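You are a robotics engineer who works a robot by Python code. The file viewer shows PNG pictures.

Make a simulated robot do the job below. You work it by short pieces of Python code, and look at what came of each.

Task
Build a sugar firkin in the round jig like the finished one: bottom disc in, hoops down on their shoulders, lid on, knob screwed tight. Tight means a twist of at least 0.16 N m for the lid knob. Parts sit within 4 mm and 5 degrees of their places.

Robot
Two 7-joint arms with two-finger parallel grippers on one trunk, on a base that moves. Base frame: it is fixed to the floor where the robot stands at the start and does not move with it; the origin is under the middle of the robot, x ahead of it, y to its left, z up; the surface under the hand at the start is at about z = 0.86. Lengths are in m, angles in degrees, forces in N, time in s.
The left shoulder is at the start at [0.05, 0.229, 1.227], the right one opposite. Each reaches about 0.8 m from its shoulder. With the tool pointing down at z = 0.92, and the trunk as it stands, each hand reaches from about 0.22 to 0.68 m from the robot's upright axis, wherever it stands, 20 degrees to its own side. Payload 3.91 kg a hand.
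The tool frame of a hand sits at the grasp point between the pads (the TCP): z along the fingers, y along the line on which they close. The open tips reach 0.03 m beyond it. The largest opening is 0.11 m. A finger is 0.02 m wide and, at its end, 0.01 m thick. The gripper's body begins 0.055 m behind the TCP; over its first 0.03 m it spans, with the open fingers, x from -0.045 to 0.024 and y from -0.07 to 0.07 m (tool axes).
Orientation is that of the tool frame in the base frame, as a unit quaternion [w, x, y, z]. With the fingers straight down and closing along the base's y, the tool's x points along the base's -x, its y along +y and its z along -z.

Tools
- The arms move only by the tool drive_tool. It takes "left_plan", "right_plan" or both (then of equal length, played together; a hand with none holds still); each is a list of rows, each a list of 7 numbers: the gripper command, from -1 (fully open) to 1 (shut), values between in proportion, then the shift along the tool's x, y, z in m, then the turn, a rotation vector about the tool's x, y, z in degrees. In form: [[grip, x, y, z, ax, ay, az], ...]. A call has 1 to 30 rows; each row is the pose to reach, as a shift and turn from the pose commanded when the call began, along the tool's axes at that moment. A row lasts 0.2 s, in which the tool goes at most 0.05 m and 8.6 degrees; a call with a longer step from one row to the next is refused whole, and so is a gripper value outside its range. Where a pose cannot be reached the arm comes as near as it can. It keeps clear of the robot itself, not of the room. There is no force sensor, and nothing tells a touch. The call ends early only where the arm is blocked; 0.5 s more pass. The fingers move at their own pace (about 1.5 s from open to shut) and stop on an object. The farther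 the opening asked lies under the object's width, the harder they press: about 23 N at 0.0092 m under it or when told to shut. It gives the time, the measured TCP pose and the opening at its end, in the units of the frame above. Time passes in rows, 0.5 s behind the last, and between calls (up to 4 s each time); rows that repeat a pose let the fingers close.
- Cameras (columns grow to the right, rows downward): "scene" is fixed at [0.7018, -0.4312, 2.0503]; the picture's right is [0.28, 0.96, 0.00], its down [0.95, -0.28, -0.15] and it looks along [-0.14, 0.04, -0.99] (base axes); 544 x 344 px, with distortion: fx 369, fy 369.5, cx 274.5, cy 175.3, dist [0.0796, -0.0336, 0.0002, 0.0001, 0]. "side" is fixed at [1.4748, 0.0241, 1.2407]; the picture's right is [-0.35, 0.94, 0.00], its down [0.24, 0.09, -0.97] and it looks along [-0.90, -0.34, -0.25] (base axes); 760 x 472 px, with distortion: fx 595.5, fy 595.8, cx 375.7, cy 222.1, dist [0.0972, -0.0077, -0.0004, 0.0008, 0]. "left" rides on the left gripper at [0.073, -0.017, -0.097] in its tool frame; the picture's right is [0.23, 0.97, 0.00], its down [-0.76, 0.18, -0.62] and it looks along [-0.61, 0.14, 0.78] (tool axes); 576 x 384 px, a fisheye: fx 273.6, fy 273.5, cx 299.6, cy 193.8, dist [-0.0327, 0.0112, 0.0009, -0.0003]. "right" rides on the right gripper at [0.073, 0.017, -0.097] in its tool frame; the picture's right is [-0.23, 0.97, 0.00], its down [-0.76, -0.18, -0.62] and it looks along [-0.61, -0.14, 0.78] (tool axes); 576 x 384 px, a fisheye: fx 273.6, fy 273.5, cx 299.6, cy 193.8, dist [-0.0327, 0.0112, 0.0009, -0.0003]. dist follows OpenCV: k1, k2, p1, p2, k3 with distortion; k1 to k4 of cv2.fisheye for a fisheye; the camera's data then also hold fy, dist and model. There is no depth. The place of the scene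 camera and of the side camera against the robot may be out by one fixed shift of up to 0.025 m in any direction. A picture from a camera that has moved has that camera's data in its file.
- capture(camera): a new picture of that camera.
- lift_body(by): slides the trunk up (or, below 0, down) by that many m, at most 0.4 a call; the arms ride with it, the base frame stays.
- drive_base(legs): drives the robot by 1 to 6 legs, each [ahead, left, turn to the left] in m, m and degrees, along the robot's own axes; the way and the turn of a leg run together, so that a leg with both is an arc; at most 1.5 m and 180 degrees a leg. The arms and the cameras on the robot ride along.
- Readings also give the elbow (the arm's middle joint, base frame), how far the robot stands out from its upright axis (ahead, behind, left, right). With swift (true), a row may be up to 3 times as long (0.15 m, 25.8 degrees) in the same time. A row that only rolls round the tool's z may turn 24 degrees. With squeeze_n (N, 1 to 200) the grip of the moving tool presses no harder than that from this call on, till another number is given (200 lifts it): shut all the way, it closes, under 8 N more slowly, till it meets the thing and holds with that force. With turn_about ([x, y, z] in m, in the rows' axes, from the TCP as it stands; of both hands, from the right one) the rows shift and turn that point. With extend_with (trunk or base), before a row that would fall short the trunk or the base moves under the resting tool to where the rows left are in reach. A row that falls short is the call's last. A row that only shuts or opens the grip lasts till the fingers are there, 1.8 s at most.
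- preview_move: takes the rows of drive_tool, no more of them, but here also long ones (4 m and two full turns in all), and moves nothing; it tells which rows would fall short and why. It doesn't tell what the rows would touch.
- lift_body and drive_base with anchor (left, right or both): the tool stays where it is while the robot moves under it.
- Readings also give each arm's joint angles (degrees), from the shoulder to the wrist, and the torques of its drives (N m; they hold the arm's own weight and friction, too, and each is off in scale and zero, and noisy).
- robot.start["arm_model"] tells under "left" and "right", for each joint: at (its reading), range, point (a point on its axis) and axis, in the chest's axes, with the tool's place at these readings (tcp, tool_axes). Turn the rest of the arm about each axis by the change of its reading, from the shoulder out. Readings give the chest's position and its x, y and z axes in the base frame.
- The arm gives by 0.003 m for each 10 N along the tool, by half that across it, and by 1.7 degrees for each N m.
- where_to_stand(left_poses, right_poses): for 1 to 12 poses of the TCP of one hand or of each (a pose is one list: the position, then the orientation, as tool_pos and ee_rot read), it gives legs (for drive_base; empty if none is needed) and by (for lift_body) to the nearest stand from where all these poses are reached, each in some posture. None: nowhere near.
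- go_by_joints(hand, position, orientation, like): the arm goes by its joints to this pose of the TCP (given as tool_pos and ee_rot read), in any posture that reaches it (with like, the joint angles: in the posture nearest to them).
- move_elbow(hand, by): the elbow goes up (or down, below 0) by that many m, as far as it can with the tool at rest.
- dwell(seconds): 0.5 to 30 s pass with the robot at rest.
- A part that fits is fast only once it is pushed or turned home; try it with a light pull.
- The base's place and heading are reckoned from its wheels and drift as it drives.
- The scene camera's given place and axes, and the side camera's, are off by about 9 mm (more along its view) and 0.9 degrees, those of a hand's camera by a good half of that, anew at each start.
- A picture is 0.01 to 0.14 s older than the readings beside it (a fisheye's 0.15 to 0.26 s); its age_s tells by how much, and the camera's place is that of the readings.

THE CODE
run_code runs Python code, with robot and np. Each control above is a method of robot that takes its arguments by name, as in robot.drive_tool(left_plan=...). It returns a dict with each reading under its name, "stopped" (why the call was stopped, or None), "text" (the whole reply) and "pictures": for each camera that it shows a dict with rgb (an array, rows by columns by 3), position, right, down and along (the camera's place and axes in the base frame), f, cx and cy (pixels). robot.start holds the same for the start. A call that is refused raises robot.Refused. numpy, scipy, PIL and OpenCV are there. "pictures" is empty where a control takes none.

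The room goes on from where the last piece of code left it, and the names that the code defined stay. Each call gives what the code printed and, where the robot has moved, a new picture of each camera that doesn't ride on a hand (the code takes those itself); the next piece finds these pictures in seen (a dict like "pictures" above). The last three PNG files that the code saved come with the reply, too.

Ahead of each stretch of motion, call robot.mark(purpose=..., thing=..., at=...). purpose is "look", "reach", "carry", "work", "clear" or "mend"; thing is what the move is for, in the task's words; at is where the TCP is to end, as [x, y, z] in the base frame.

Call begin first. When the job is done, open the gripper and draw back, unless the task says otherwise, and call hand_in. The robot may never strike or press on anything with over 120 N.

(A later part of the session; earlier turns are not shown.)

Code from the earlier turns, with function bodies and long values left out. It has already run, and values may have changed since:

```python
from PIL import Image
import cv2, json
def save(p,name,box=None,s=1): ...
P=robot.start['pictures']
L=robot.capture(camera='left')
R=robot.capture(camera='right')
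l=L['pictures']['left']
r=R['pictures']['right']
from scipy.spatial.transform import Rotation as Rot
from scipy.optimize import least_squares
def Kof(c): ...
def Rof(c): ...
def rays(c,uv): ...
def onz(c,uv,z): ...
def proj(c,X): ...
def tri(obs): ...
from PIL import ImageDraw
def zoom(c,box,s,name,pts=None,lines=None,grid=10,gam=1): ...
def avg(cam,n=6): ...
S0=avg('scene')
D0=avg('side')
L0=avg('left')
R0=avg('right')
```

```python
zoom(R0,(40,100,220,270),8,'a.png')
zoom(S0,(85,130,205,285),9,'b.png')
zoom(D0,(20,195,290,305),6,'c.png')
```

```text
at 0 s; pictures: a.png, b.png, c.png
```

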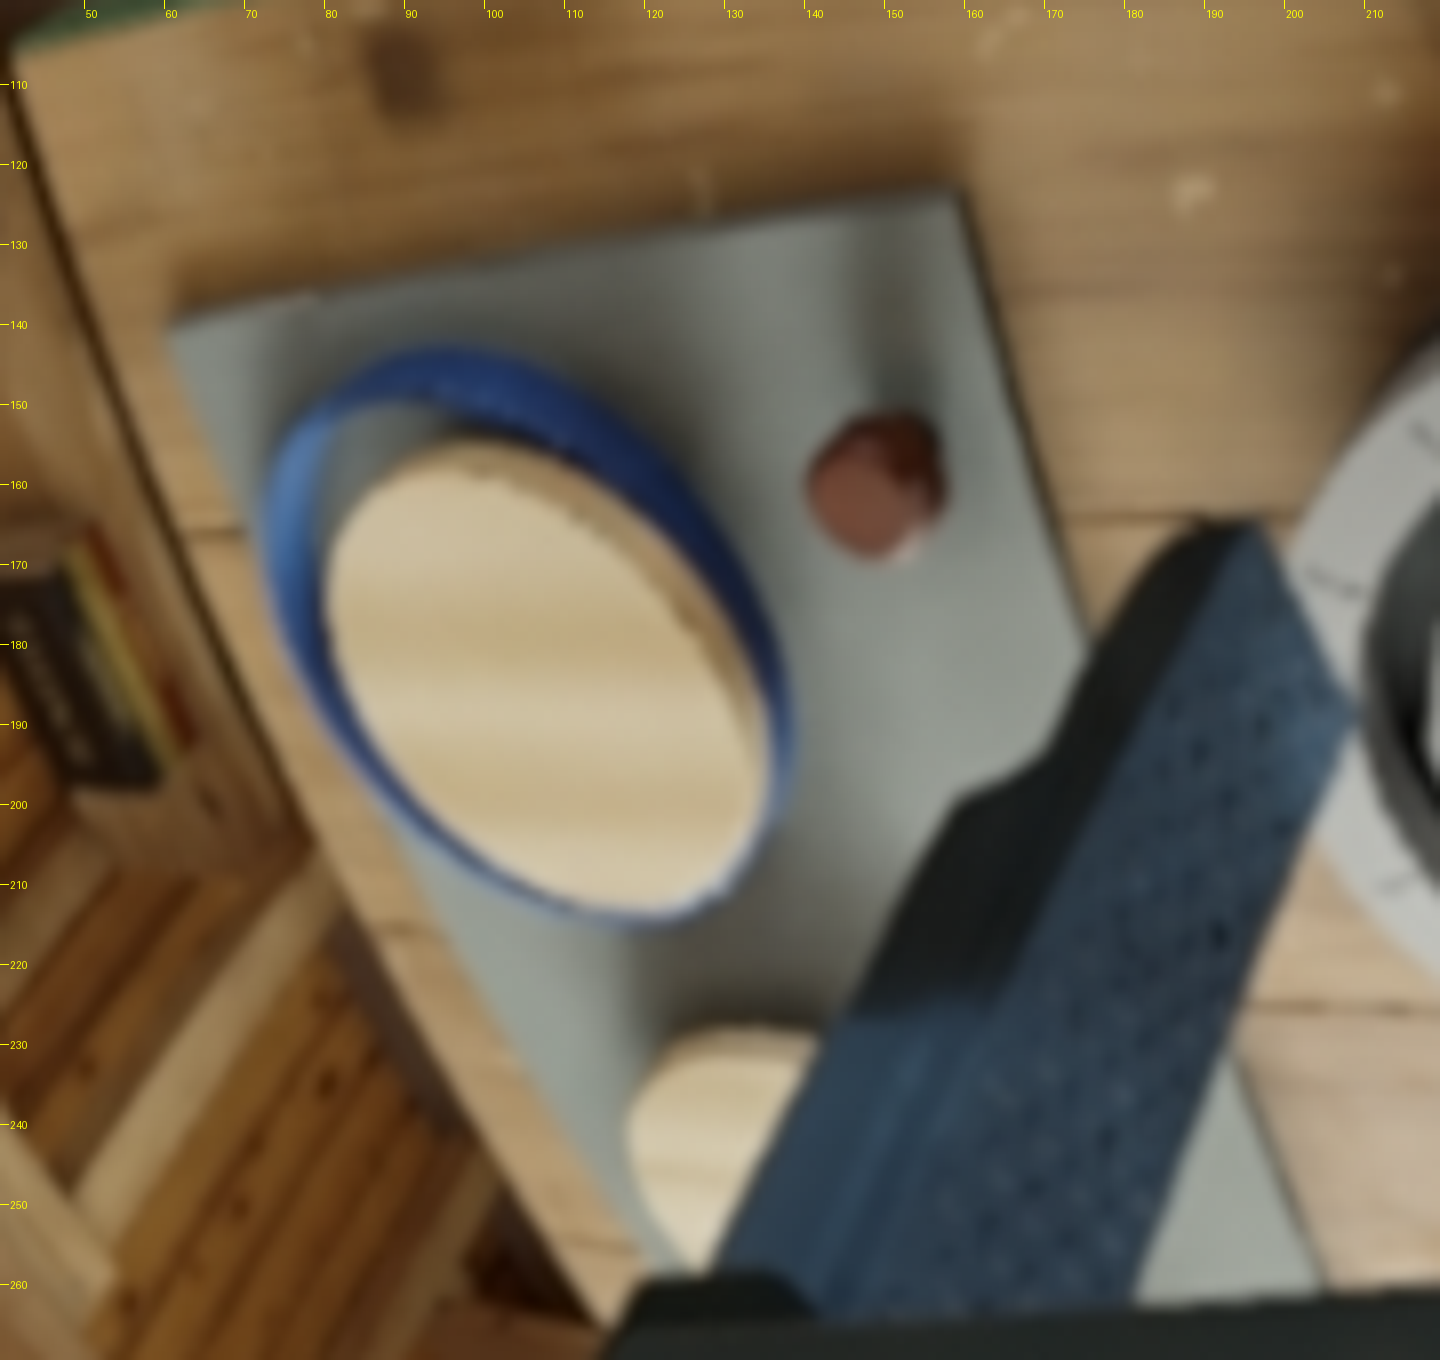

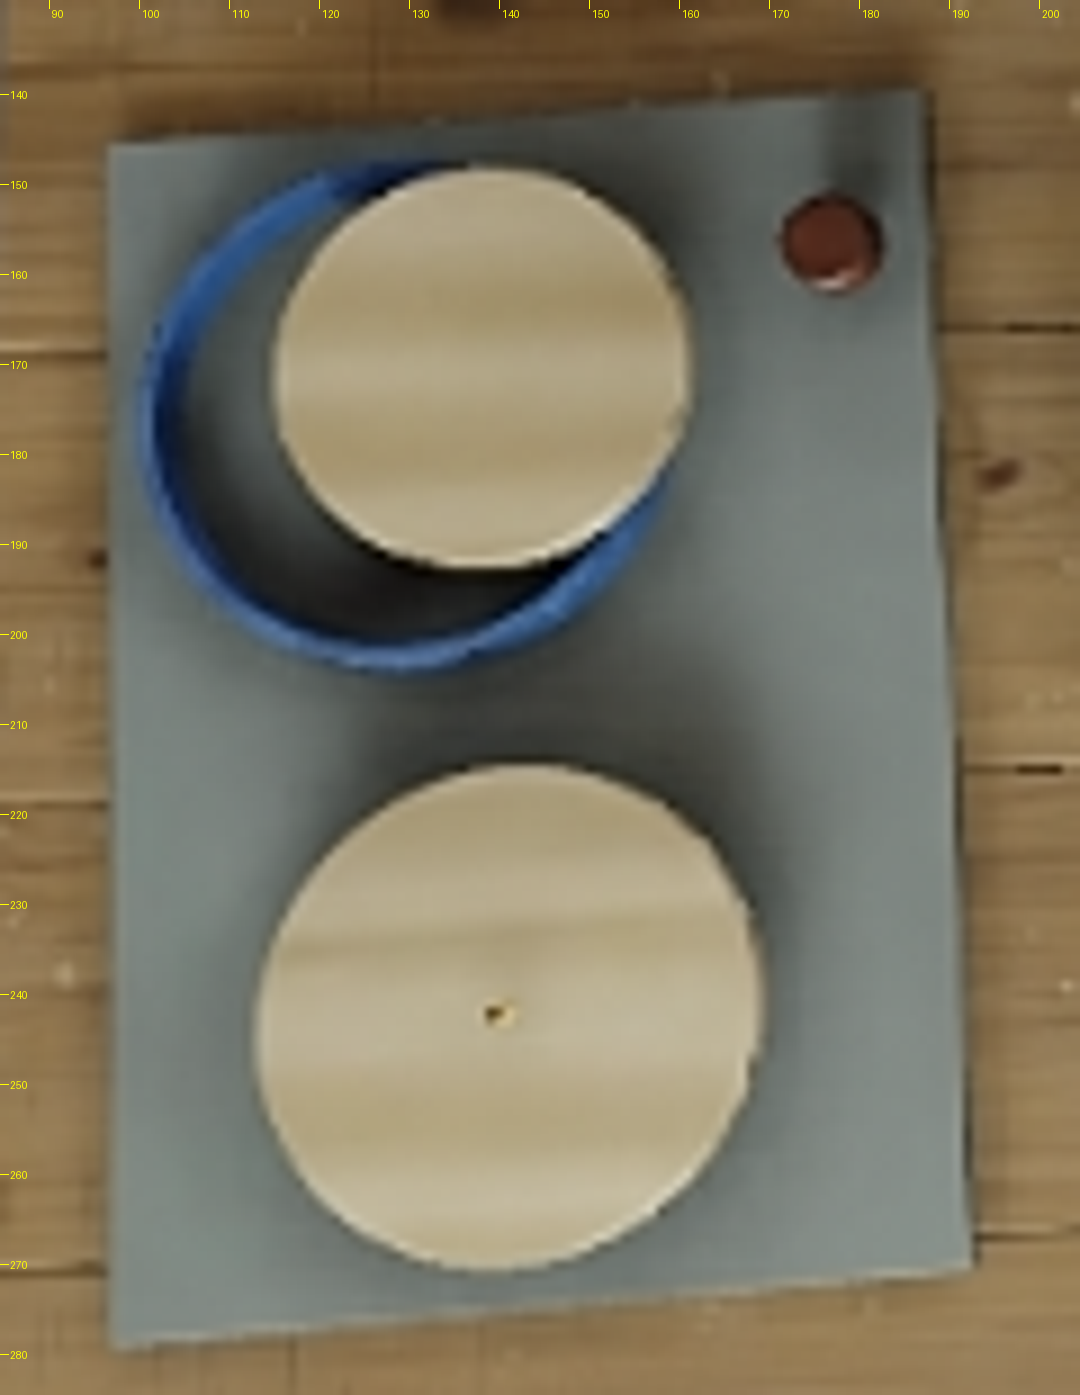

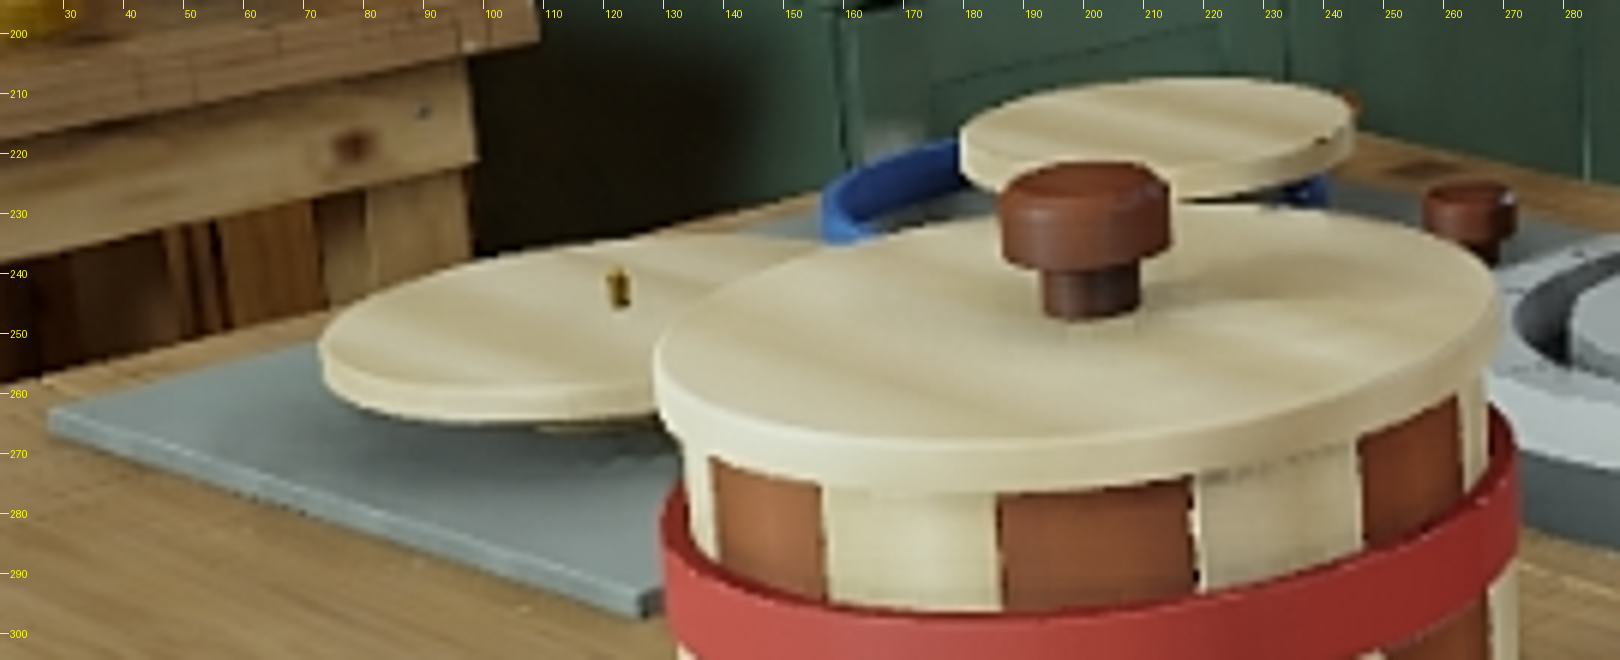

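```python
def zp(box,s,x,y): return np.array([box[0]+x/s-.5,box[1]+y/s-.5])
bS1=((195,128),16);bS2=((285,105),10);bS3=((85,130),9);bR1=((190,120),10);bR2=((40,100),8);bD1=((380,175),7);bD2=((60,190),5);bD3=((20,195),6);bL1=((60,0),6)
Z=lambda b,x,y:zp(b[0],b[1],x,y)
pts={
'matR_nl':[(S0,Z(bS3,108,145)),(R0,Z(bR2,167,330))],
'matR_nr':[(S0,Z(bS3,922,92)),(R0,Z(bR2,957,197))],
'matR_fl':[(S0,Z(bS3,108,1348)),(D0,Z(bD3,50,412))],
'matR_fr':[(S0,Z(bS3,973,1268)),(D0,Z(bD3,640,600))],
'matL_fl':[(S0,Z(bS2,98,1447)),(D0,Z(bD2,1152,708))],
'matL_nr':[(D0,Z(bD1,1475,818)),(L0,Z(bL1,1468,403))],
'knob':[(S0,Z(bS3,829,243)),(R0,Z(bR2,862,508)),(D0,Z(bD3,1470,195))],
'stud':[(S0,Z(bS3,493,1014)),(D0,Z(bD3,617,272))],
'disc':[(S0,Z(bS3,480,366)),(R0,Z(bR2,545,690)),(D0,Z(bD3,1157,122))],
'jig':[(S0,Z(bS1,746,704)),(R0,Z(bR1,695,738)),(D0,Z(bD2,1294,282))],
'st00':[(S0,Z(bS2,258,120)),(L0,Z(bL1,233,263)),(D0,Z(bD1,526,106))],
'st03':[(S0,Z(bS2,970,123)),(L0,Z(bL1,1175,640)),(D0,Z(bD1,1302,215))],
'st20':[(S0,Z(bS2,270,472)),(L0,Z(bL1,165,715)),(D0,Z(bD1,305,173))],
'st33':[(S0,Z(bS2,990,652)),(L0,Z(bL1,895,1232)),(D0,Z(bD1,1014,354))],
'st32':[(S0,Z(bS2,752,648)),(L0,Z(bL1,646,1127)),(D0,Z(bD1,712,304))],
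}
for k,v in pts.items(): print(k,*tri(v))
print(onz(S0,[(86,121),(394,113),(411,315),(74,327)],0.86))
zoom(R0,(340,80,560,260),7,'a.png')
zoom(L0,(0,0,130,170),8,'b.png')
zoom(D0,(255,220,395,300),11,'c.png')
```

```text
matR_nl [ 0.2636 -0.916   0.8463] [array([-1.1, -1.1]), array([1.6, 0.7])]
matR_nr [ 0.3266 -0.6296  0.8425] [array([-1.1, -0.6]), array([1.9, 0.4])]
matR_fl [ 0.681  -0.9845  0.8737] [array([ 1.2, -1.7]), array([-3.6, -0.4])]
matR_fr [ 0.741  -0.7033  0.8696] [array([ 1.1, -1.5]), array([-3.5, -0.2])]
matL_fl [ 0.7702 -0.3824  0.8661] [array([ 1.3, -1.4]), array([-4. ,  0.3])]
matL_nr [0.4291 0.0177 0.8607] [array([-4.2, -0.3]), array([4.2, 0.9])]
knob [ 0.3777 -0.66    0.8935] [array([ 0.2, -3.6]), array([1.9, 3. ]), array([-3.1,  1.8])]
stud [ 0.6141 -0.8231  0.9172] [array([ 1.2, -1.6]), array([-3.2, -0.3])]
disc [ 0.3911 -0.7807  0.9102] [array([ 0.5, -3.7]), array([-0.1,  4.3]), array([-1.9,  3.2])]
jig [ 0.4853 -0.4765  0.9002] [array([ 0.3, -3. ]), array([2. , 2.6]), array([-3.7,  2.2])]
st00 [ 0.4031 -0.234   1.0153] [array([ 0.4, -4.7]), array([4. , 7.3]), array([-5.2,  0.9])]
st03 [ 0.4632 -0.0348  1.0096] [array([ 0.8, -4.3]), array([2.6, 8.7]), array([-6.6,  4. ])]
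st20 [ 0.5046 -0.264   1.0154] [array([-0.4, -4.2]), array([3.9, 6.2]), array([-4.8,  1.2])]
st33 [ 0.6157 -0.0808  1.0108] [array([ 0.8, -3.1]), array([2.7, 5. ]), array([-7.1,  3.6])]
st32 [ 0.596  -0.1451  1.0118] [array([ 0.8, -3. ]), array([1.5, 4.2]), array([-5.4,  2.9])]
[[ 0.1835 -0.9218  0.86  ]
 [ 0.4415  0.0581  0.86  ]
 [ 1.0568 -0.1044  0.86  ]
 [ 0.8001 -1.0855  0.86  ]]
at 0 s; pictures: a.png, b.png, c.png
```

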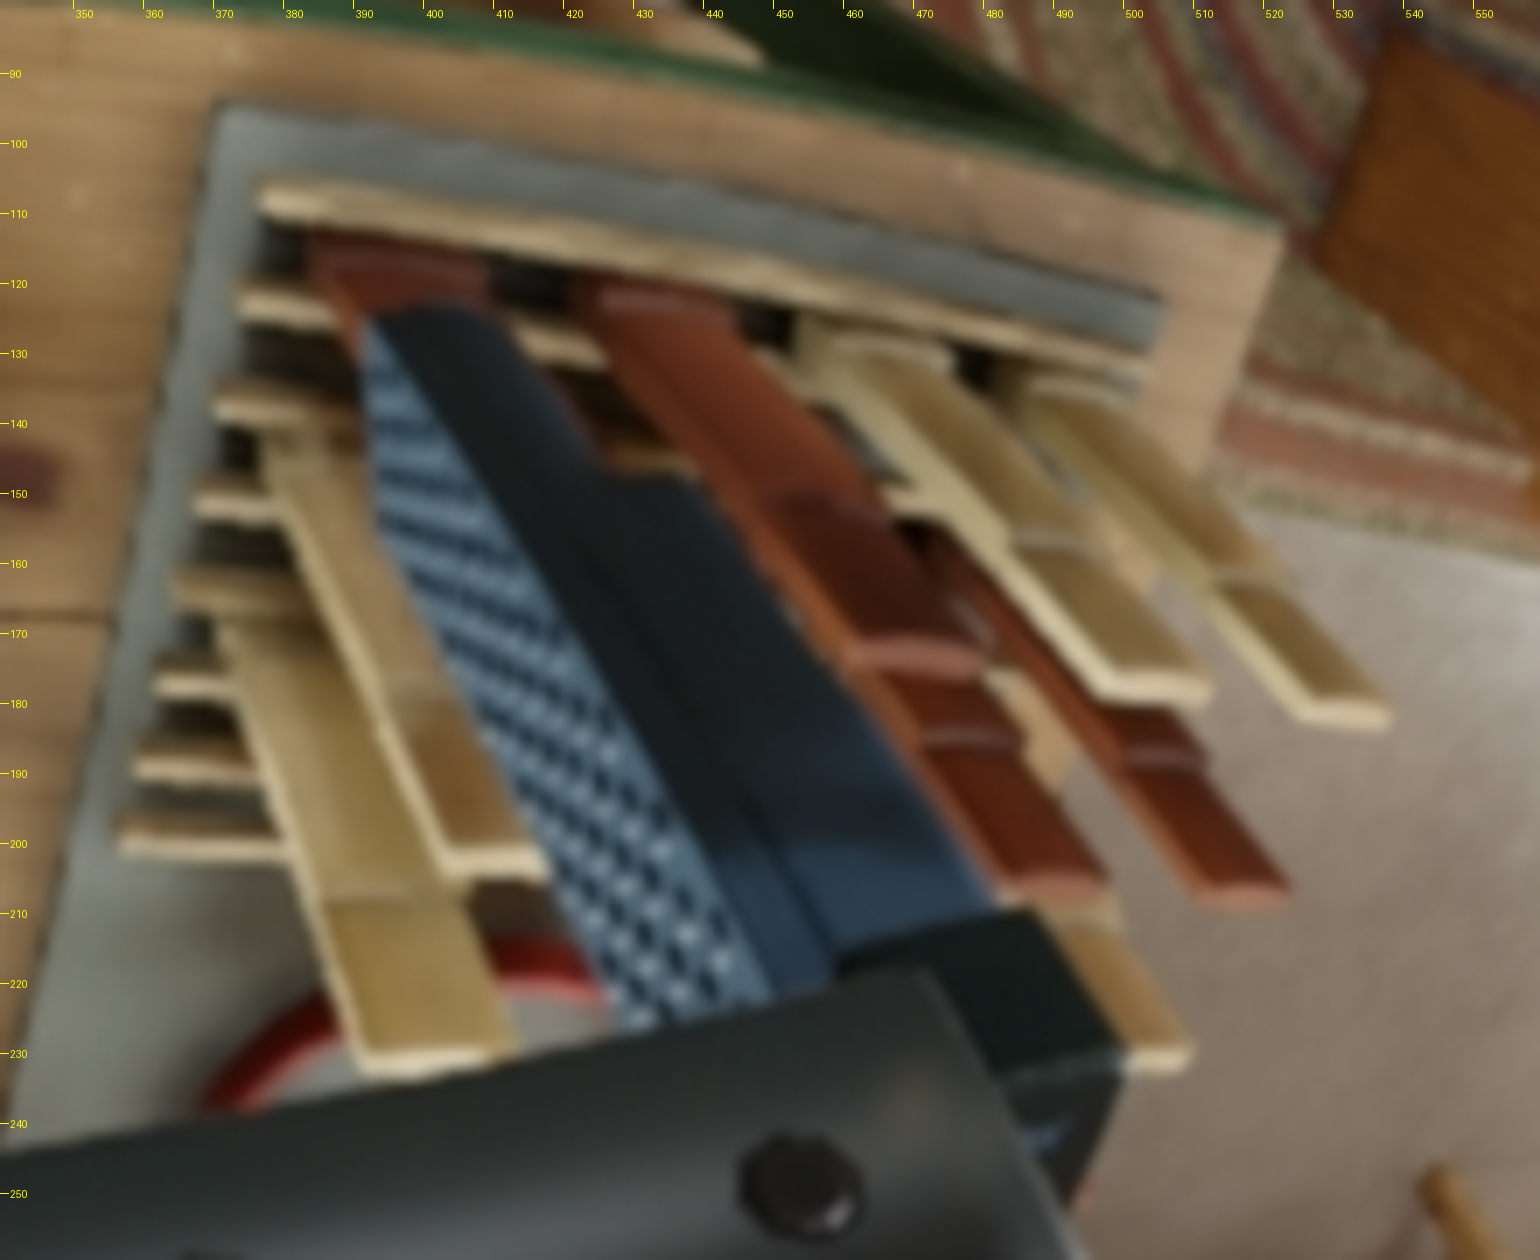

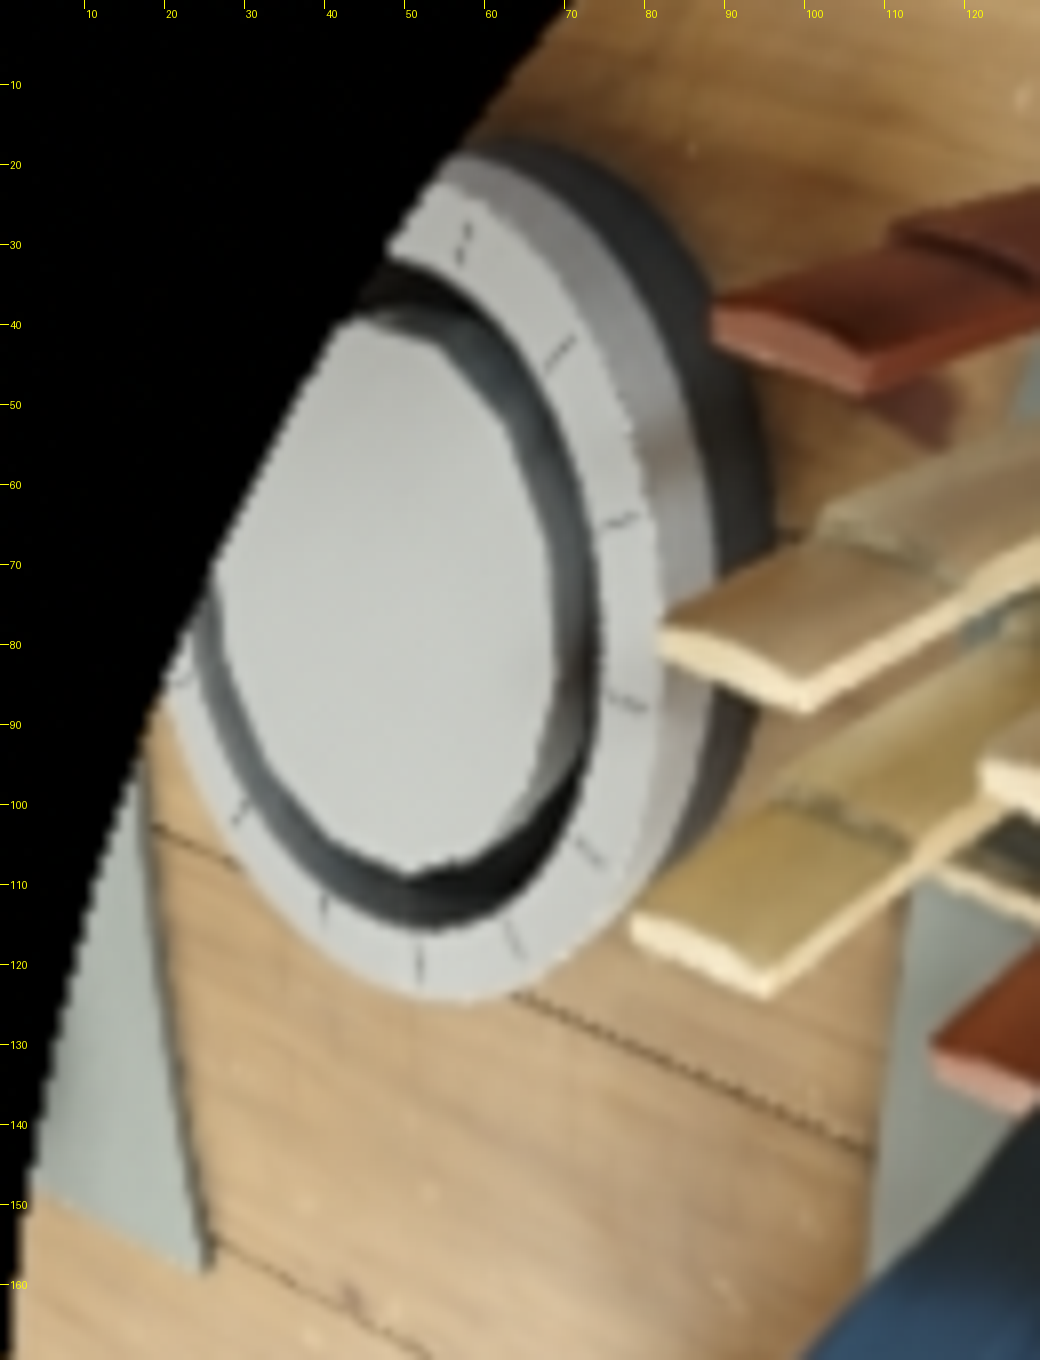

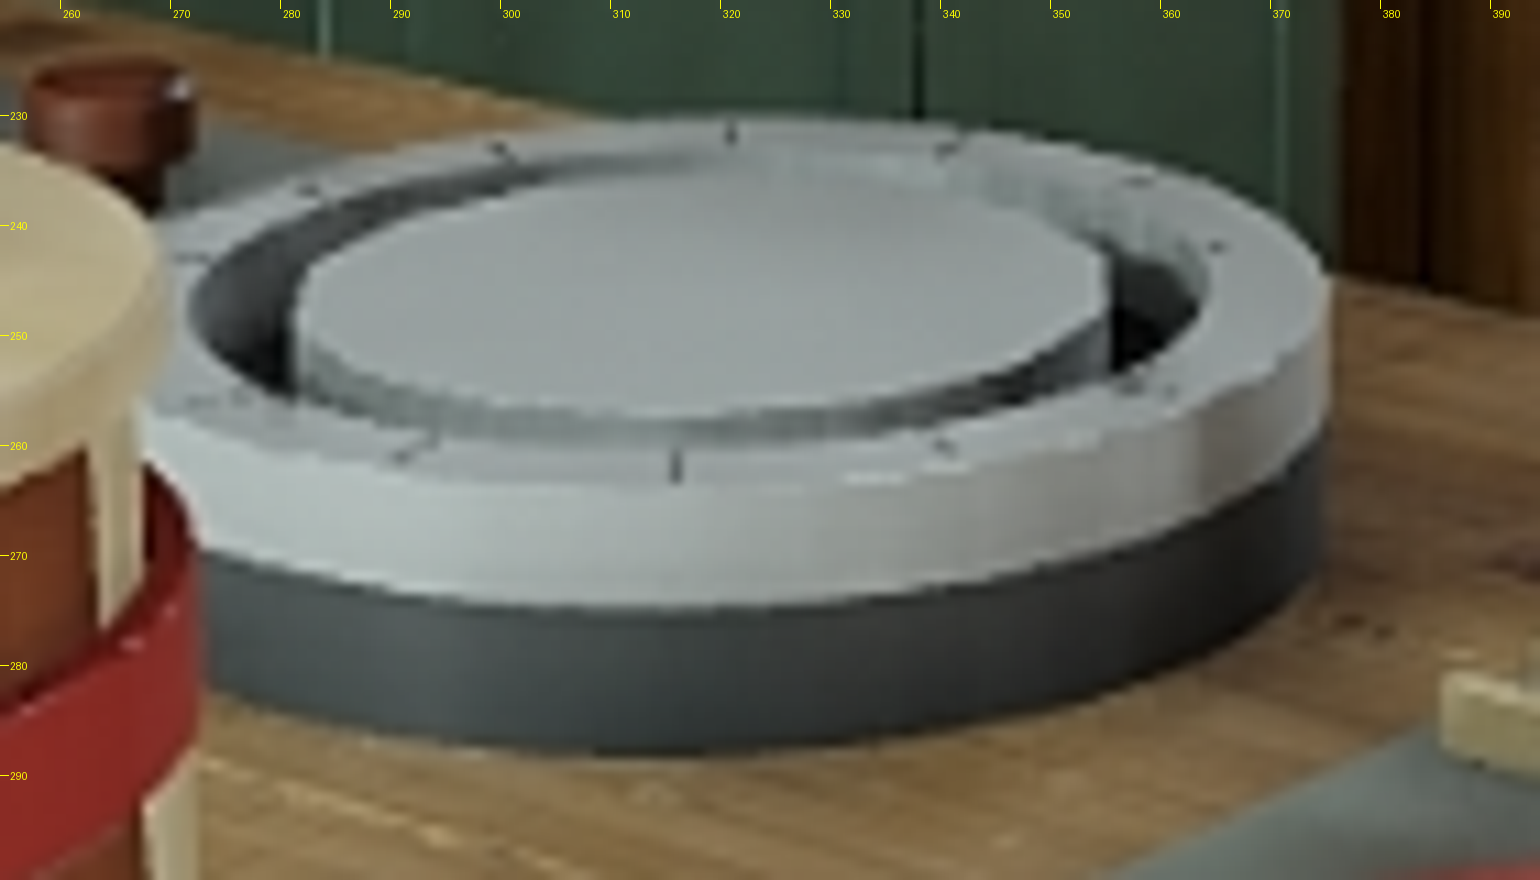

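```python
bR3=((340,80),7);bL2=((0,0),8);bD4=((255,220),11)
def corr(c,p):
    # p: shift (camera axes) and rotvec (camera axes)
    R=Rof(c);c2=dict(c);c2['position']=c['position']+R@p[:3];R2=R@Rot.from_rotvec(p[3:6]).as_matrix()
    c2['right'],c2['down'],c2['along']=R2.T;return c2
cams={'S':S0,'D':D0,'L':L0,'R':R0}
tk={'S':(bS1,{0:(1238,688),1:(1186,477),3:(840,238),4:(631,240),5:(433,330),6:(297,495),7:(257,712),8:(303,920),9:(445,1085),10:(638,1180),11:(866,1178),12:(1060,1070),13:(1197,897)}),
'R':(bR1,{1:(1218,555),2:(1058,365),3:(798,262),4:(521,252),5:(293,358),6:(168,528),8:(243,906),10:(609,1125),11:(829,1125),12:(1032,1068),13:(1187,940)}),
'L':(bL2,{0:(626,703),1:(620,522),2:(560,353),3:(463,245),13:(590,853),12:(515,940),11:(420,966),10:(325,908),9:(240,812)}),
'D':(bD4,{12:(676,465),13:(943,447),11:(415,450),5:(731,133),4:(950,146),6:(503,152),7:(310,190),3:(1137,181),2:(1217,246),0:(1145,388),10:(215,402),8:(190,258)})}
fp={
'matR_nl':[('S',Z(bS3,108,145)),('R',Z(bR2,167,330))],
'matR_nr':[('S',Z(bS3,922,92)),('R',Z(bR2,957,197))],
'matR_fl':[('S',Z(bS3,108,1348)),('D',Z(bD3,50,412))],
'matR_fr':[('S',Z(bS3,973,1268)),('D',Z(bD3,640,600)),('L',Z(bL2,203,1275))],
'matL_fl':[('S',Z(bS2,98,1447)),('D',Z(bD2,1152,708))],
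'matL_nl':[('S',Z(bS2,91,168)),('R',Z(bR3,222,108))],
'matL_nr':[('D',Z(bD1,1475,818)),('L',Z(bL1,1468,403)),('R',Z(bR3,1163,305))],
'knob':[('S',Z(bS3,829,243)),('R',Z(bR2,862,508)),('D',Z(bD3,1470,195))],
'stud':[('S',Z(bS3,493,1014)),('D',Z(bD3,617,272))],
'st00':[('S',Z(bS2,258,120)),('L',Z(bL1,233,263)),('D',Z(bD1,526,106))],
'st01':[('S',Z(bS2,493,121)),('L',Z(bL1,503,362)),('D',Z(bD1,765,137)),('R',Z(bR3,917,655))],
'st02':[('S',Z(bS2,732,122)),('L',Z(bL1,822,490)),('D',Z(bD1,1020,175)),('R',Z(bR3,1152,688))],
'st03':[('S',Z(bS2,970,123)),('L',Z(bL1,1175,640)),('D',Z(bD1,1302,215)),('R',Z(bR3,1343,713))],
'st10':[('S',Z(bS2,268,295)),('L',Z(bL1,191,498)),('D',Z(bD1,425,137))],
'st11':[('S',Z(bS2,502,295)),('L',Z(bL1,443,605)),('D',Z(bD1,663,171)),('R',Z(bR3,1055,890))],
'st13':[('S',Z(bS2,977,295)),('L',Z(bL1,1060,868)),('D',Z(bD1,1212,257))],
'st20':[('S',Z(bS2,270,472)),('L',Z(bL1,165,715)),('D',Z(bD1,305,173))],
'st23':[('S',Z(bS2,985,470)),('L',Z(bL1,962,1065)),('D',Z(bD1,1117,303))],
'st33':[('S',Z(bS2,990,652)),('L',Z(bL1,895,1232)),('D',Z(bD1,1014,354))],
'st32':[('S',Z(bS2,752,648)),('L',Z(bL1,646,1127)),('D',Z(bD1,712,304))],
}
names=list(fp)
x0=np.r_[np.zeros(24),[0.485,-0.4765,0.9,np.radians(75),0.095],np.concatenate([tri([(cams[a],b) for a,b in fp[n]])[0] for n in names])]
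def res(x,v=False):
    cc={k:corr(cams[k],x[6*i:6*i+6]) for i,k in enumerate('SDLR')}
    r=[]
    for i,k in enumerate('SDLR'):
        sp,sr=(0.015,0.012) if k in 'SD' else (0.003,0.006)
        r+=list(x[6*i:6*i+3]/sp*.4)+list(x[6*i+3:6*i+6]/sr*.4)
    j=x[24:29]
    for k,(b,dd) in tk.items():
        for n,uv in dd.items():
            a=j[3]+n*2*np.pi/14;X=j[:3]+j[4]*np.array([np.cos(a),np.sin(a),0]);e=proj(cc[k],X)[0]-Z(b,*uv);r+=list(e)
            if v and np.abs(e).max()>.8: print(k,n,e)
    Q=x[29:].reshape(-1,3)
    for n,X in zip(names,Q):
        for k,uv in fp[n]:
            e=proj(cc[k],X)[0]-uv;r+=list(e)
            if v and np.abs(e).max()>.8: print(k,n,e)
    for pre in('mat','st0 st1 st2 st3'):
        zs=np.array([X[2] for n,X in zip(names,Q) if n[:3] in pre]);r+=list((zs-zs.mean())/0.0005)
    return np.array(r)
s=least_squares(res,x0,loss='soft_l1',f_scale=.7,x_scale=0.01);res(s.x,True)
print(s.x[:24].reshape(4,6));print(s.x[24:29],np.degrees(s.x[27]))
for n,X in zip(names,s.x[29:].reshape(-1,3)):print(n,X)
C0={k:corr(cams[k],s.x[6*i:6*i+6]) for i,k in enumerate('SDLR')};ba0=s.x.copy()
```

```text
L 11 [ 0.0468 -0.8818]
D 2 [ 2.4264 -0.1929]
D 10 [ 0.9348 -0.0584]
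D 8 [-1.4371 -0.1065]
R st11 [-33.9005  -2.0065]
L st32 [-2.0095 -0.2287]
[[-0.0112 -0.0079 -0.0088  0.0071  0.0073  0.0007]
 [ 0.0015 -0.0054  0.0159 -0.0066 -0.0078 -0.0031]
 [-0.0005  0.0014  0.0071 -0.0087  0.0009  0.0039]
 [-0.0005 -0.0009 -0.0042  0.005   0.0013 -0.0091]]
[ 0.4764 -0.4786  0.9005  1.3106  0.0972] 75.08999854556463
matR_nl [ 0.2566 -0.9061  0.8632]
matR_nr [ 0.3165 -0.6217  0.8632]
matR_fl [ 0.6682 -0.9948  0.8633]
matR_fr [ 0.7292 -0.7092  0.8632]
matL_fl [ 0.7589 -0.3851  0.8632]
matL_nl [ 0.3549 -0.2652  0.8632]
matL_nr [0.4366 0.0128 0.8633]
knob [ 0.3699 -0.664   0.8913]
stud [ 0.601  -0.8318  0.9086]
st00 [ 0.3999 -0.2348  1.0146]
st01 [ 0.4193 -0.1687  1.0147]
st02 [ 0.4391 -0.1032  1.0146]
st03 [ 0.4579 -0.0369  1.0146]
st10 [ 0.4494 -0.2486  1.0147]
st11 [ 0.4696 -0.1828  1.0148]
st13 [ 0.5075 -0.0517  1.0146]
st20 [ 0.5004 -0.2644  1.0147]
st23 [ 0.5576 -0.0672  1.0146]
st33 [ 0.6082 -0.0815  1.0146]
st32 [ 0.5908 -0.1455  1.0147]
at 0 s; pictures: none, as the robot has not moved
```

```python
from scipy.ndimage import map_coordinates, gaussian_filter
def circ(c,r,z,a0=0,a1=360,n=73):
    a=np.radians(np.linspace(a0,a1,n));return np.c_[c[0]+r*np.cos(a),c[1]+r*np.sin(a),np.full(n,z)]
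def fitcirc(obs,x0,fix=None):
    # obs: list of (cam, uv array); circle x,y,z,r
    def f(x):
        r=[]
        for c,uv in obs:
            pp=proj(c,circ(x[:2],x[3],x[2],n=1441))
            for u in uv:
                d=np.linalg.norm(pp-u,axis=1);i=d.argmin();t=pp[(i+1)%1440]-pp[i-1];t/=np.linalg.norm(t);e=u-pp[i];r.append(t[0]*e[1]-t[1]*e[0])
        if fix:
            for k,v in fix.items(): r.append((x[k]-v)*1e4)
        return np.array(r)
    s=least_squares(f,x0,x_scale=.01,diff_step=None);return s.x,np.round(s.fun,1)
ZZ=lambda b,l:[Z(b,*p) for p in l]
S,D,Lc,Rc=[C0[k] for k in 'SDLR']
print('jig outer',fitcirc([(S,ZZ(bS1,[(745,160),(1297,700),(745,1258),(195,712),(355,325),(1135,1098)])),(R:=Rc,ZZ(bR1,[(660,172),(1325,720),(740,1175),(1100,325),(330,1052)])),(D,ZZ(bD4,[(1333,290),(740,118),(680,487)]))],[.476,-.478,.9,.107]))
print('jig groove outer',fitcirc([(Rc,ZZ(bR1,[(660,297),(1202,720),(740,1101),(205,640),(1030,405),(400,1000)])),(D,ZZ(bD4,[(1210,295),(186,305),(730,150),(680,443)])),(Lc,ZZ(bL2,[(600,650),(430,930),(480,305)]))],[.476,-.478,.9,.085]))
print('pedestal vertices',fitcirc([(Rc,ZZ(bR1,[(550,392),(772,392),(962,478),(1080,605),(1112,760),(1068,898),(945,1000),(810,1042),(640,1042),(465,975),(355,875),(285,730),(303,585),(398,463)])),(D,ZZ(bD4,[(1110,280),(297,310),(680,420)])),(S,ZZ(bS1,[(383,710),(1108,695),(660,355),(828,350),(660,1055),(825,1062)]))],[.476,-.478,.9,.07]))
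print('disc',fitcirc([(S,ZZ(bS3,[(273,372),(480,166),(692,365),(480,568),(335,222)])),(Rc,ZZ(bR2,[(325,600),(450,468),(760,780),(650,912),(430,810),(640,580)])),(D,ZZ(bD3,[(960,135),(1355,112),(1210,77),(1050,97),(1250,155)]))],[.385,-.785,.91,.07]))
print('blue top outer',fitcirc([(S,ZZ(bS3,[(137,420),(390,675),(200,585),(200,245),(330,170)])),(Rc,ZZ(bR2,[(262,500),(650,927),(400,815),(300,405)])),(D,ZZ(bD3,[(822,197),(900,153),(950,141)]))],[.385,-.81,.885,.09]))
print('lid',fitcirc([(S,ZZ(bS3,[(254,1040),(520,763),(765,1000),(495,1271),(330,848),(690,1180)])),(D,ZZ(bD3,[(318,348),(480,258),(680,236),(500,395),(600,396)]))],[.6,-.83,.9,.085]))
print('red top outer',fitcirc([(S,ZZ(bS2,[(283,1110),(550,855),(832,1130),(570,1410)])),(D,[(351.5,321),(471.8,323),(412,297.5),(412,347.5)])],[.69,-.2,.885,.082]))
zoom(D0,(340,285,490,375),10,'a.png')
zoom(S0,(245,250,335,340),12,'b.png')
```

```text
jig outer (array([ 0.477 , -0.4789,  0.9008,  0.1093]), array([ 0.4,  0.2,  0.3, -0.2,  0.1,  0.5,  0.1, -0.3, -0.4, -0.5,  0.1,  0.4, -0.3, -0.3]))
jig groove outer (array([ 0.4767, -0.4783,  0.9007,  0.088 ]), array([-0.3, -0.3, -0.2, -0.5,  1. ,  0. ,  0.1,  0.8, -0.3, -0.4, -0.5,  0. , -0.2]))
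pedestal vertices (array([ 0.4768, -0.4784,  0.9009,  0.0725]), array([ 0.2,  0.2,  0.1,  0.3, -0.2,  0.2,  0.1,  0. ,  0.4,  0.3, -0. ,  0.2, -0. ,  0.1, -1. , -1. ,  0.3, -0.2, -0.2,  0. ,  0.1,  0. ,  0.5]))
disc (array([ 0.3842, -0.7848,  0.9108,  0.0703]), array([-0. ,  0.1,  0.5,  0.2,  0.8,  0.1,  0.1,  1. , -0.4, -0.4, -1.1, -0.1, -0.4,  0. , -0.8, -0.7]))
blue top outer (array([ 0.3844, -0.82  ,  0.8832,  0.0935]), array([ 0.1,  0.4, -0.2,  0.7, -0.6, -0.4, -0.1, -0.4,  0.2, -0.2,  0.3,  0.3]))
lid (array([ 0.6012, -0.8301,  0.8964,  0.085 ]), array([-0.1, -0.2,  0.1, -0.1, -0. , -0.2, -0.1,  0.8,  0. , -0.1,  0.8]))
red top outer (array([ 0.7042, -0.2182,  0.8848,  0.0857]), array([ 0.3,  0.3,  0.2,  0.5, -0.2, -0.1, -0.4, -0.3]))
at 0 s; pictures: a.png, b.png
```

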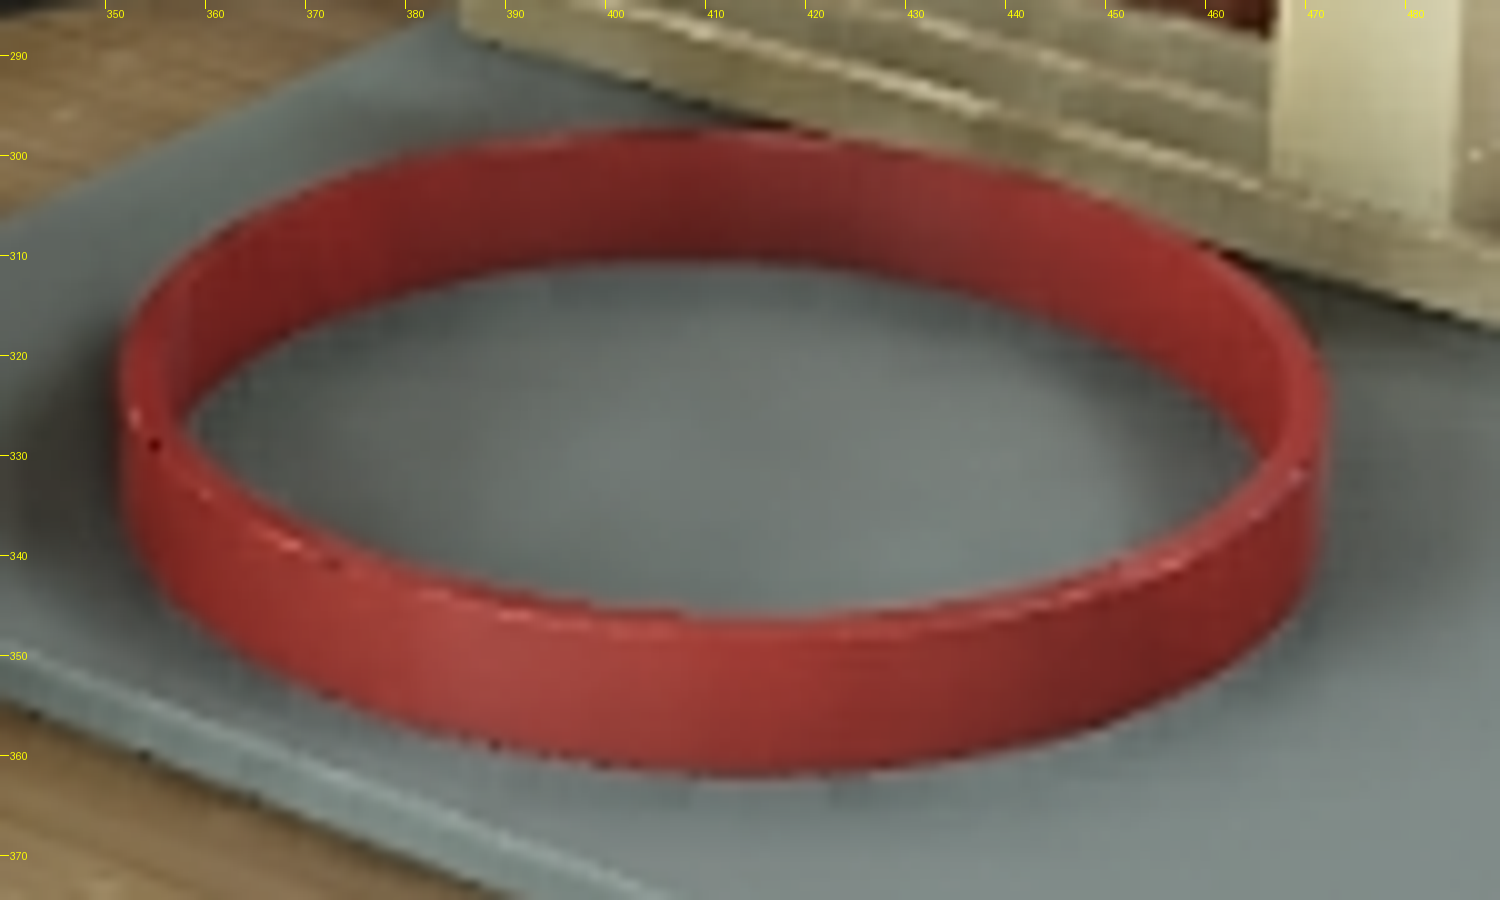

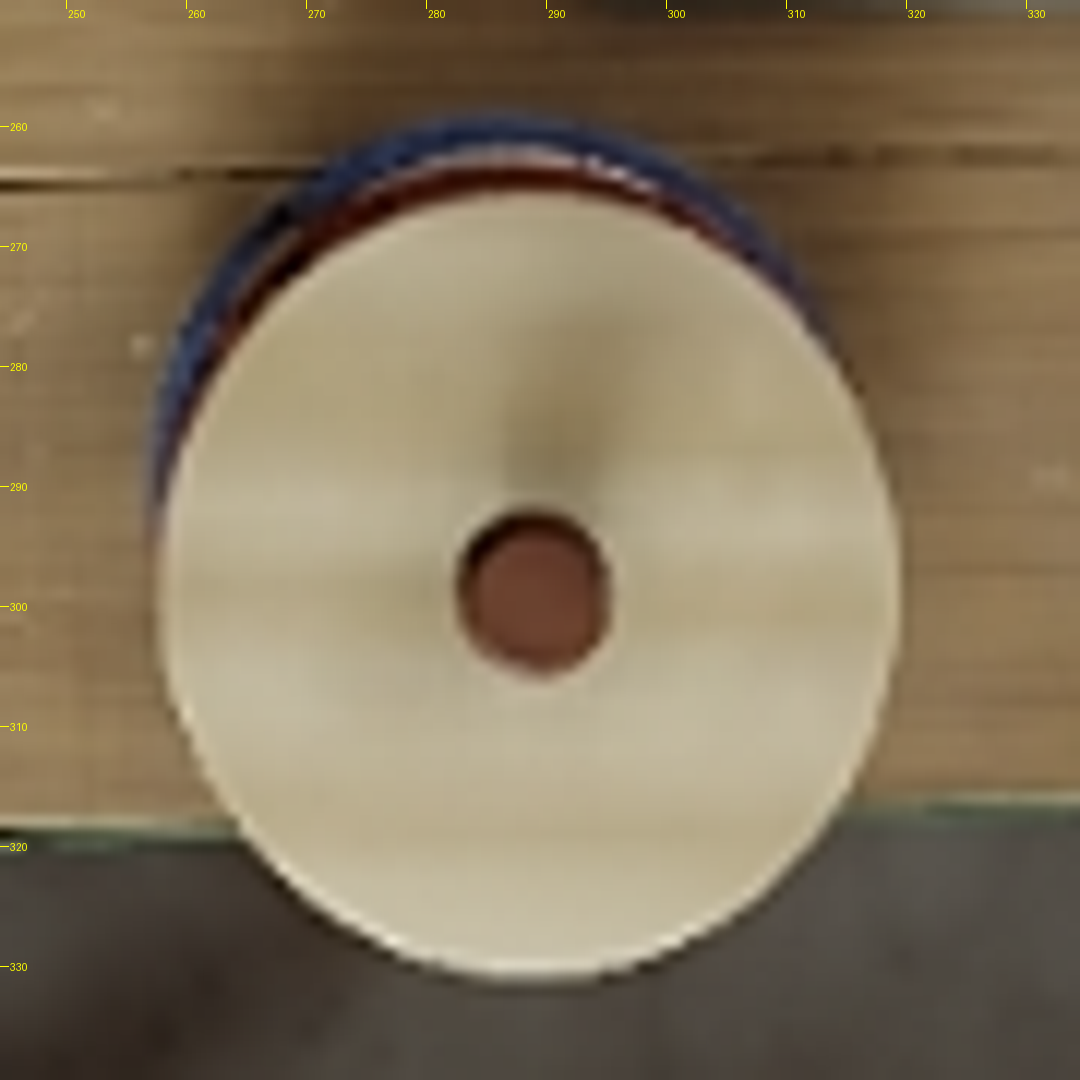

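```python
zoom(S0,(220,0,450,135),6,'a.png',gam=.6)
zoom(D0,(480,0,760,472),3,'b.png',gam=.7,grid=20)
print('toes',onz(S,[(292,113),(336,105)],0.03),'plate',onz(S,[(320,13)],0.87))
# finished firkin
fl=fitcirc([(S,ZZ(((245,250),12),[(157,590),(902,595),(530,190),(530,980),(265,865),(790,305)])),(D,ZZ(bD2,[(346,320),(1050,280),(800,196),(500,228),(650,392),(900,370)]))],[.85,-.45,1.02,.085]);print('lid',fl)
c=fl[0]
for nm,l,z0,r0 in [('lid bottom',[(600,436),(800,418),(450,420)],1.0,.085),('red top',[(600,537),(800,518),(450,520),(350,460),(1067,400)],.99,.086),('red bot',[(600,625),(800,608),(450,606),(1000,545)],.97,.086),('blue top',[(620,882),(800,865),(450,856),(360,785),(1096,700)],.9,.092),('blue bot',[(620,967),(800,950),(450,940),(1040,855)],.88,.092),('foot',[(640,1047),(800,1030),(530,1035),(1030,930)],.86,.087),('knob top',[(633,190),(776,185),(705,159)],1.05,.017),('knob head bottom',[(705,250),(650,243),(760,240)],1.035,.017),('neck bot',[(668,280),(750,280),(708,291)],1.02,.01)]:
    print(nm,fitcirc([(D,ZZ(bD2,l))],[c[0],c[1],z0,r0],fix={0:c[0],1:c[1]}))
bD5=((340,285),10)
r1=fitcirc([(S,ZZ(bS2,[(283,1110),(550,855),(832,1130),(570,1410)])),(D,ZZ(bD5,[(120,375),(1332,395),(700,126),(750,636),(400,585),(1150,572),(330,178),(1100,195)]))],[.69,-.2,.885,.082]);print('red',r1)
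c=r1[0]
print('red inner top',fitcirc([(D,ZZ(bD5,[(750,618),(400,567),(1100,568),(250,487),(1250,475)]))],c,fix={0:c[0],1:c[1],2:c[2]}))
print('red inner bot',fitcirc([(D,ZZ(bD5,[(700,261),(400,295),(1000,295),(250,365),(1200,397)]))],c,fix={0:c[0],1:c[1]}))
print('red outer bot',fitcirc([(D,ZZ(bD5,[(750,776),(400,721),(1100,722),(200,625),(1270,625)]))],c,fix={0:c[0],1:c[1]}))
for nm,l in [('jig mid',[(660,607),(300,573),(1100,552),(1300,460)]),('jig bot',[(650,757),(300,720),(1100,695),(1290,615)])]:
    print(nm,fitcirc([(D,ZZ(bD4,l))],[.4768,-.4786,.88,.109],fix={0:.4768,1:-.4786,3:.1088}))
```

```text
toes [[ 0.0725 -0.1373  0.03  ]
 [ 0.0988  0.1176  0.03  ]] plate [[ 0.015  -0.0666  0.87  ]]
lid (array([ 0.8668, -0.4438,  1.0164,  0.0838]), array([ 0.2, -0.2, -0.2,  0.4,  0.6, -0.3, -0.6, -0.1, -0.1,  0.7, -1.1,  1.7]))
lid bottom (array([ 0.8668, -0.4438,  1.0066,  0.0808]), array([ 0.2, -0.2, -0. ,  0. , -0. ]))
red top (array([ 0.8668, -0.4438,  0.9844,  0.0859]), array([ 0.2, -0.2, -0.2, -0.4,  0.6, -0.1,  0.1]))
red bot (array([ 0.8668, -0.4438,  0.9627,  0.0859]), array([-0. ,  0. , -0.2,  0.3, -0. ,  0. ]))
blue top (array([ 0.8668, -0.4438,  0.9014,  0.0908]), array([ 0.1,  0.2, -0.4, -0.1,  0.2, -0. ,  0. ]))
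blue bot (array([ 0.8668, -0.4438,  0.8804,  0.092 ]), array([-0.1,  0.1, -0.2,  0.3, -0. ,  0. ]))
foot (array([ 0.8668, -0.4438,  0.8559,  0.0853]), array([ 0. ,  0. , -0.1,  0.1, -0. ,  0. ]))
knob top (array([    0.8668,    -0.4438,  2909.3541, 11070.5951]), array([-1.4, -2.4,  3.8, -0. ,  0. ]))
knob head bottom (array([ 0.8668, -0.4438,  1.0296,  0.014 ]), array([-0.2, -0.1,  0.3, -0. ,  0. ]))
neck bot (array([ 0.8668, -0.4438,  1.0183,  0.0102]), array([ 0. , -0.1,  0.1,  0. , -0. ]))
red (array([ 0.7041, -0.2177,  0.8846,  0.086 ]), array([ 0.3,  0.1, -0. ,  0.5, -0.1,  0.2, -0. ,  0. , -0.2, -0.2, -0.1, -0.3]))
red inner top (array([ 0.7041, -0.2177,  0.8846,  0.0802]), array([ 0.3,  0.4,  0.3, -0.5, -0.2,  0. ,  0. , -0. ]))
red inner bot (array([ 0.7041, -0.2177,  0.8659,  0.0779]), array([-0.4, -0. ,  0.5, -0.1,  0. , -0. ,  0. ]))
red outer bot (array([ 0.7041, -0.2177,  0.8643,  0.0844]), array([ 0.2, -0.1, -0.2,  0.3, -0.2,  0. , -0. ]))
jig mid (array([ 0.4768, -0.4786,  0.8807,  0.1088]), array([-0.2, -0.1, -0. ,  0.5, -0. ,  0. ,  0. ]))
jig bot (array([ 0.4768, -0.4786,  0.8552,  0.1088]), array([-0.2, -0.1, -0.3,  0.8, -0. ,  0. ,  0. ]))
at 0 s; pictures: a.png, b.png
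```

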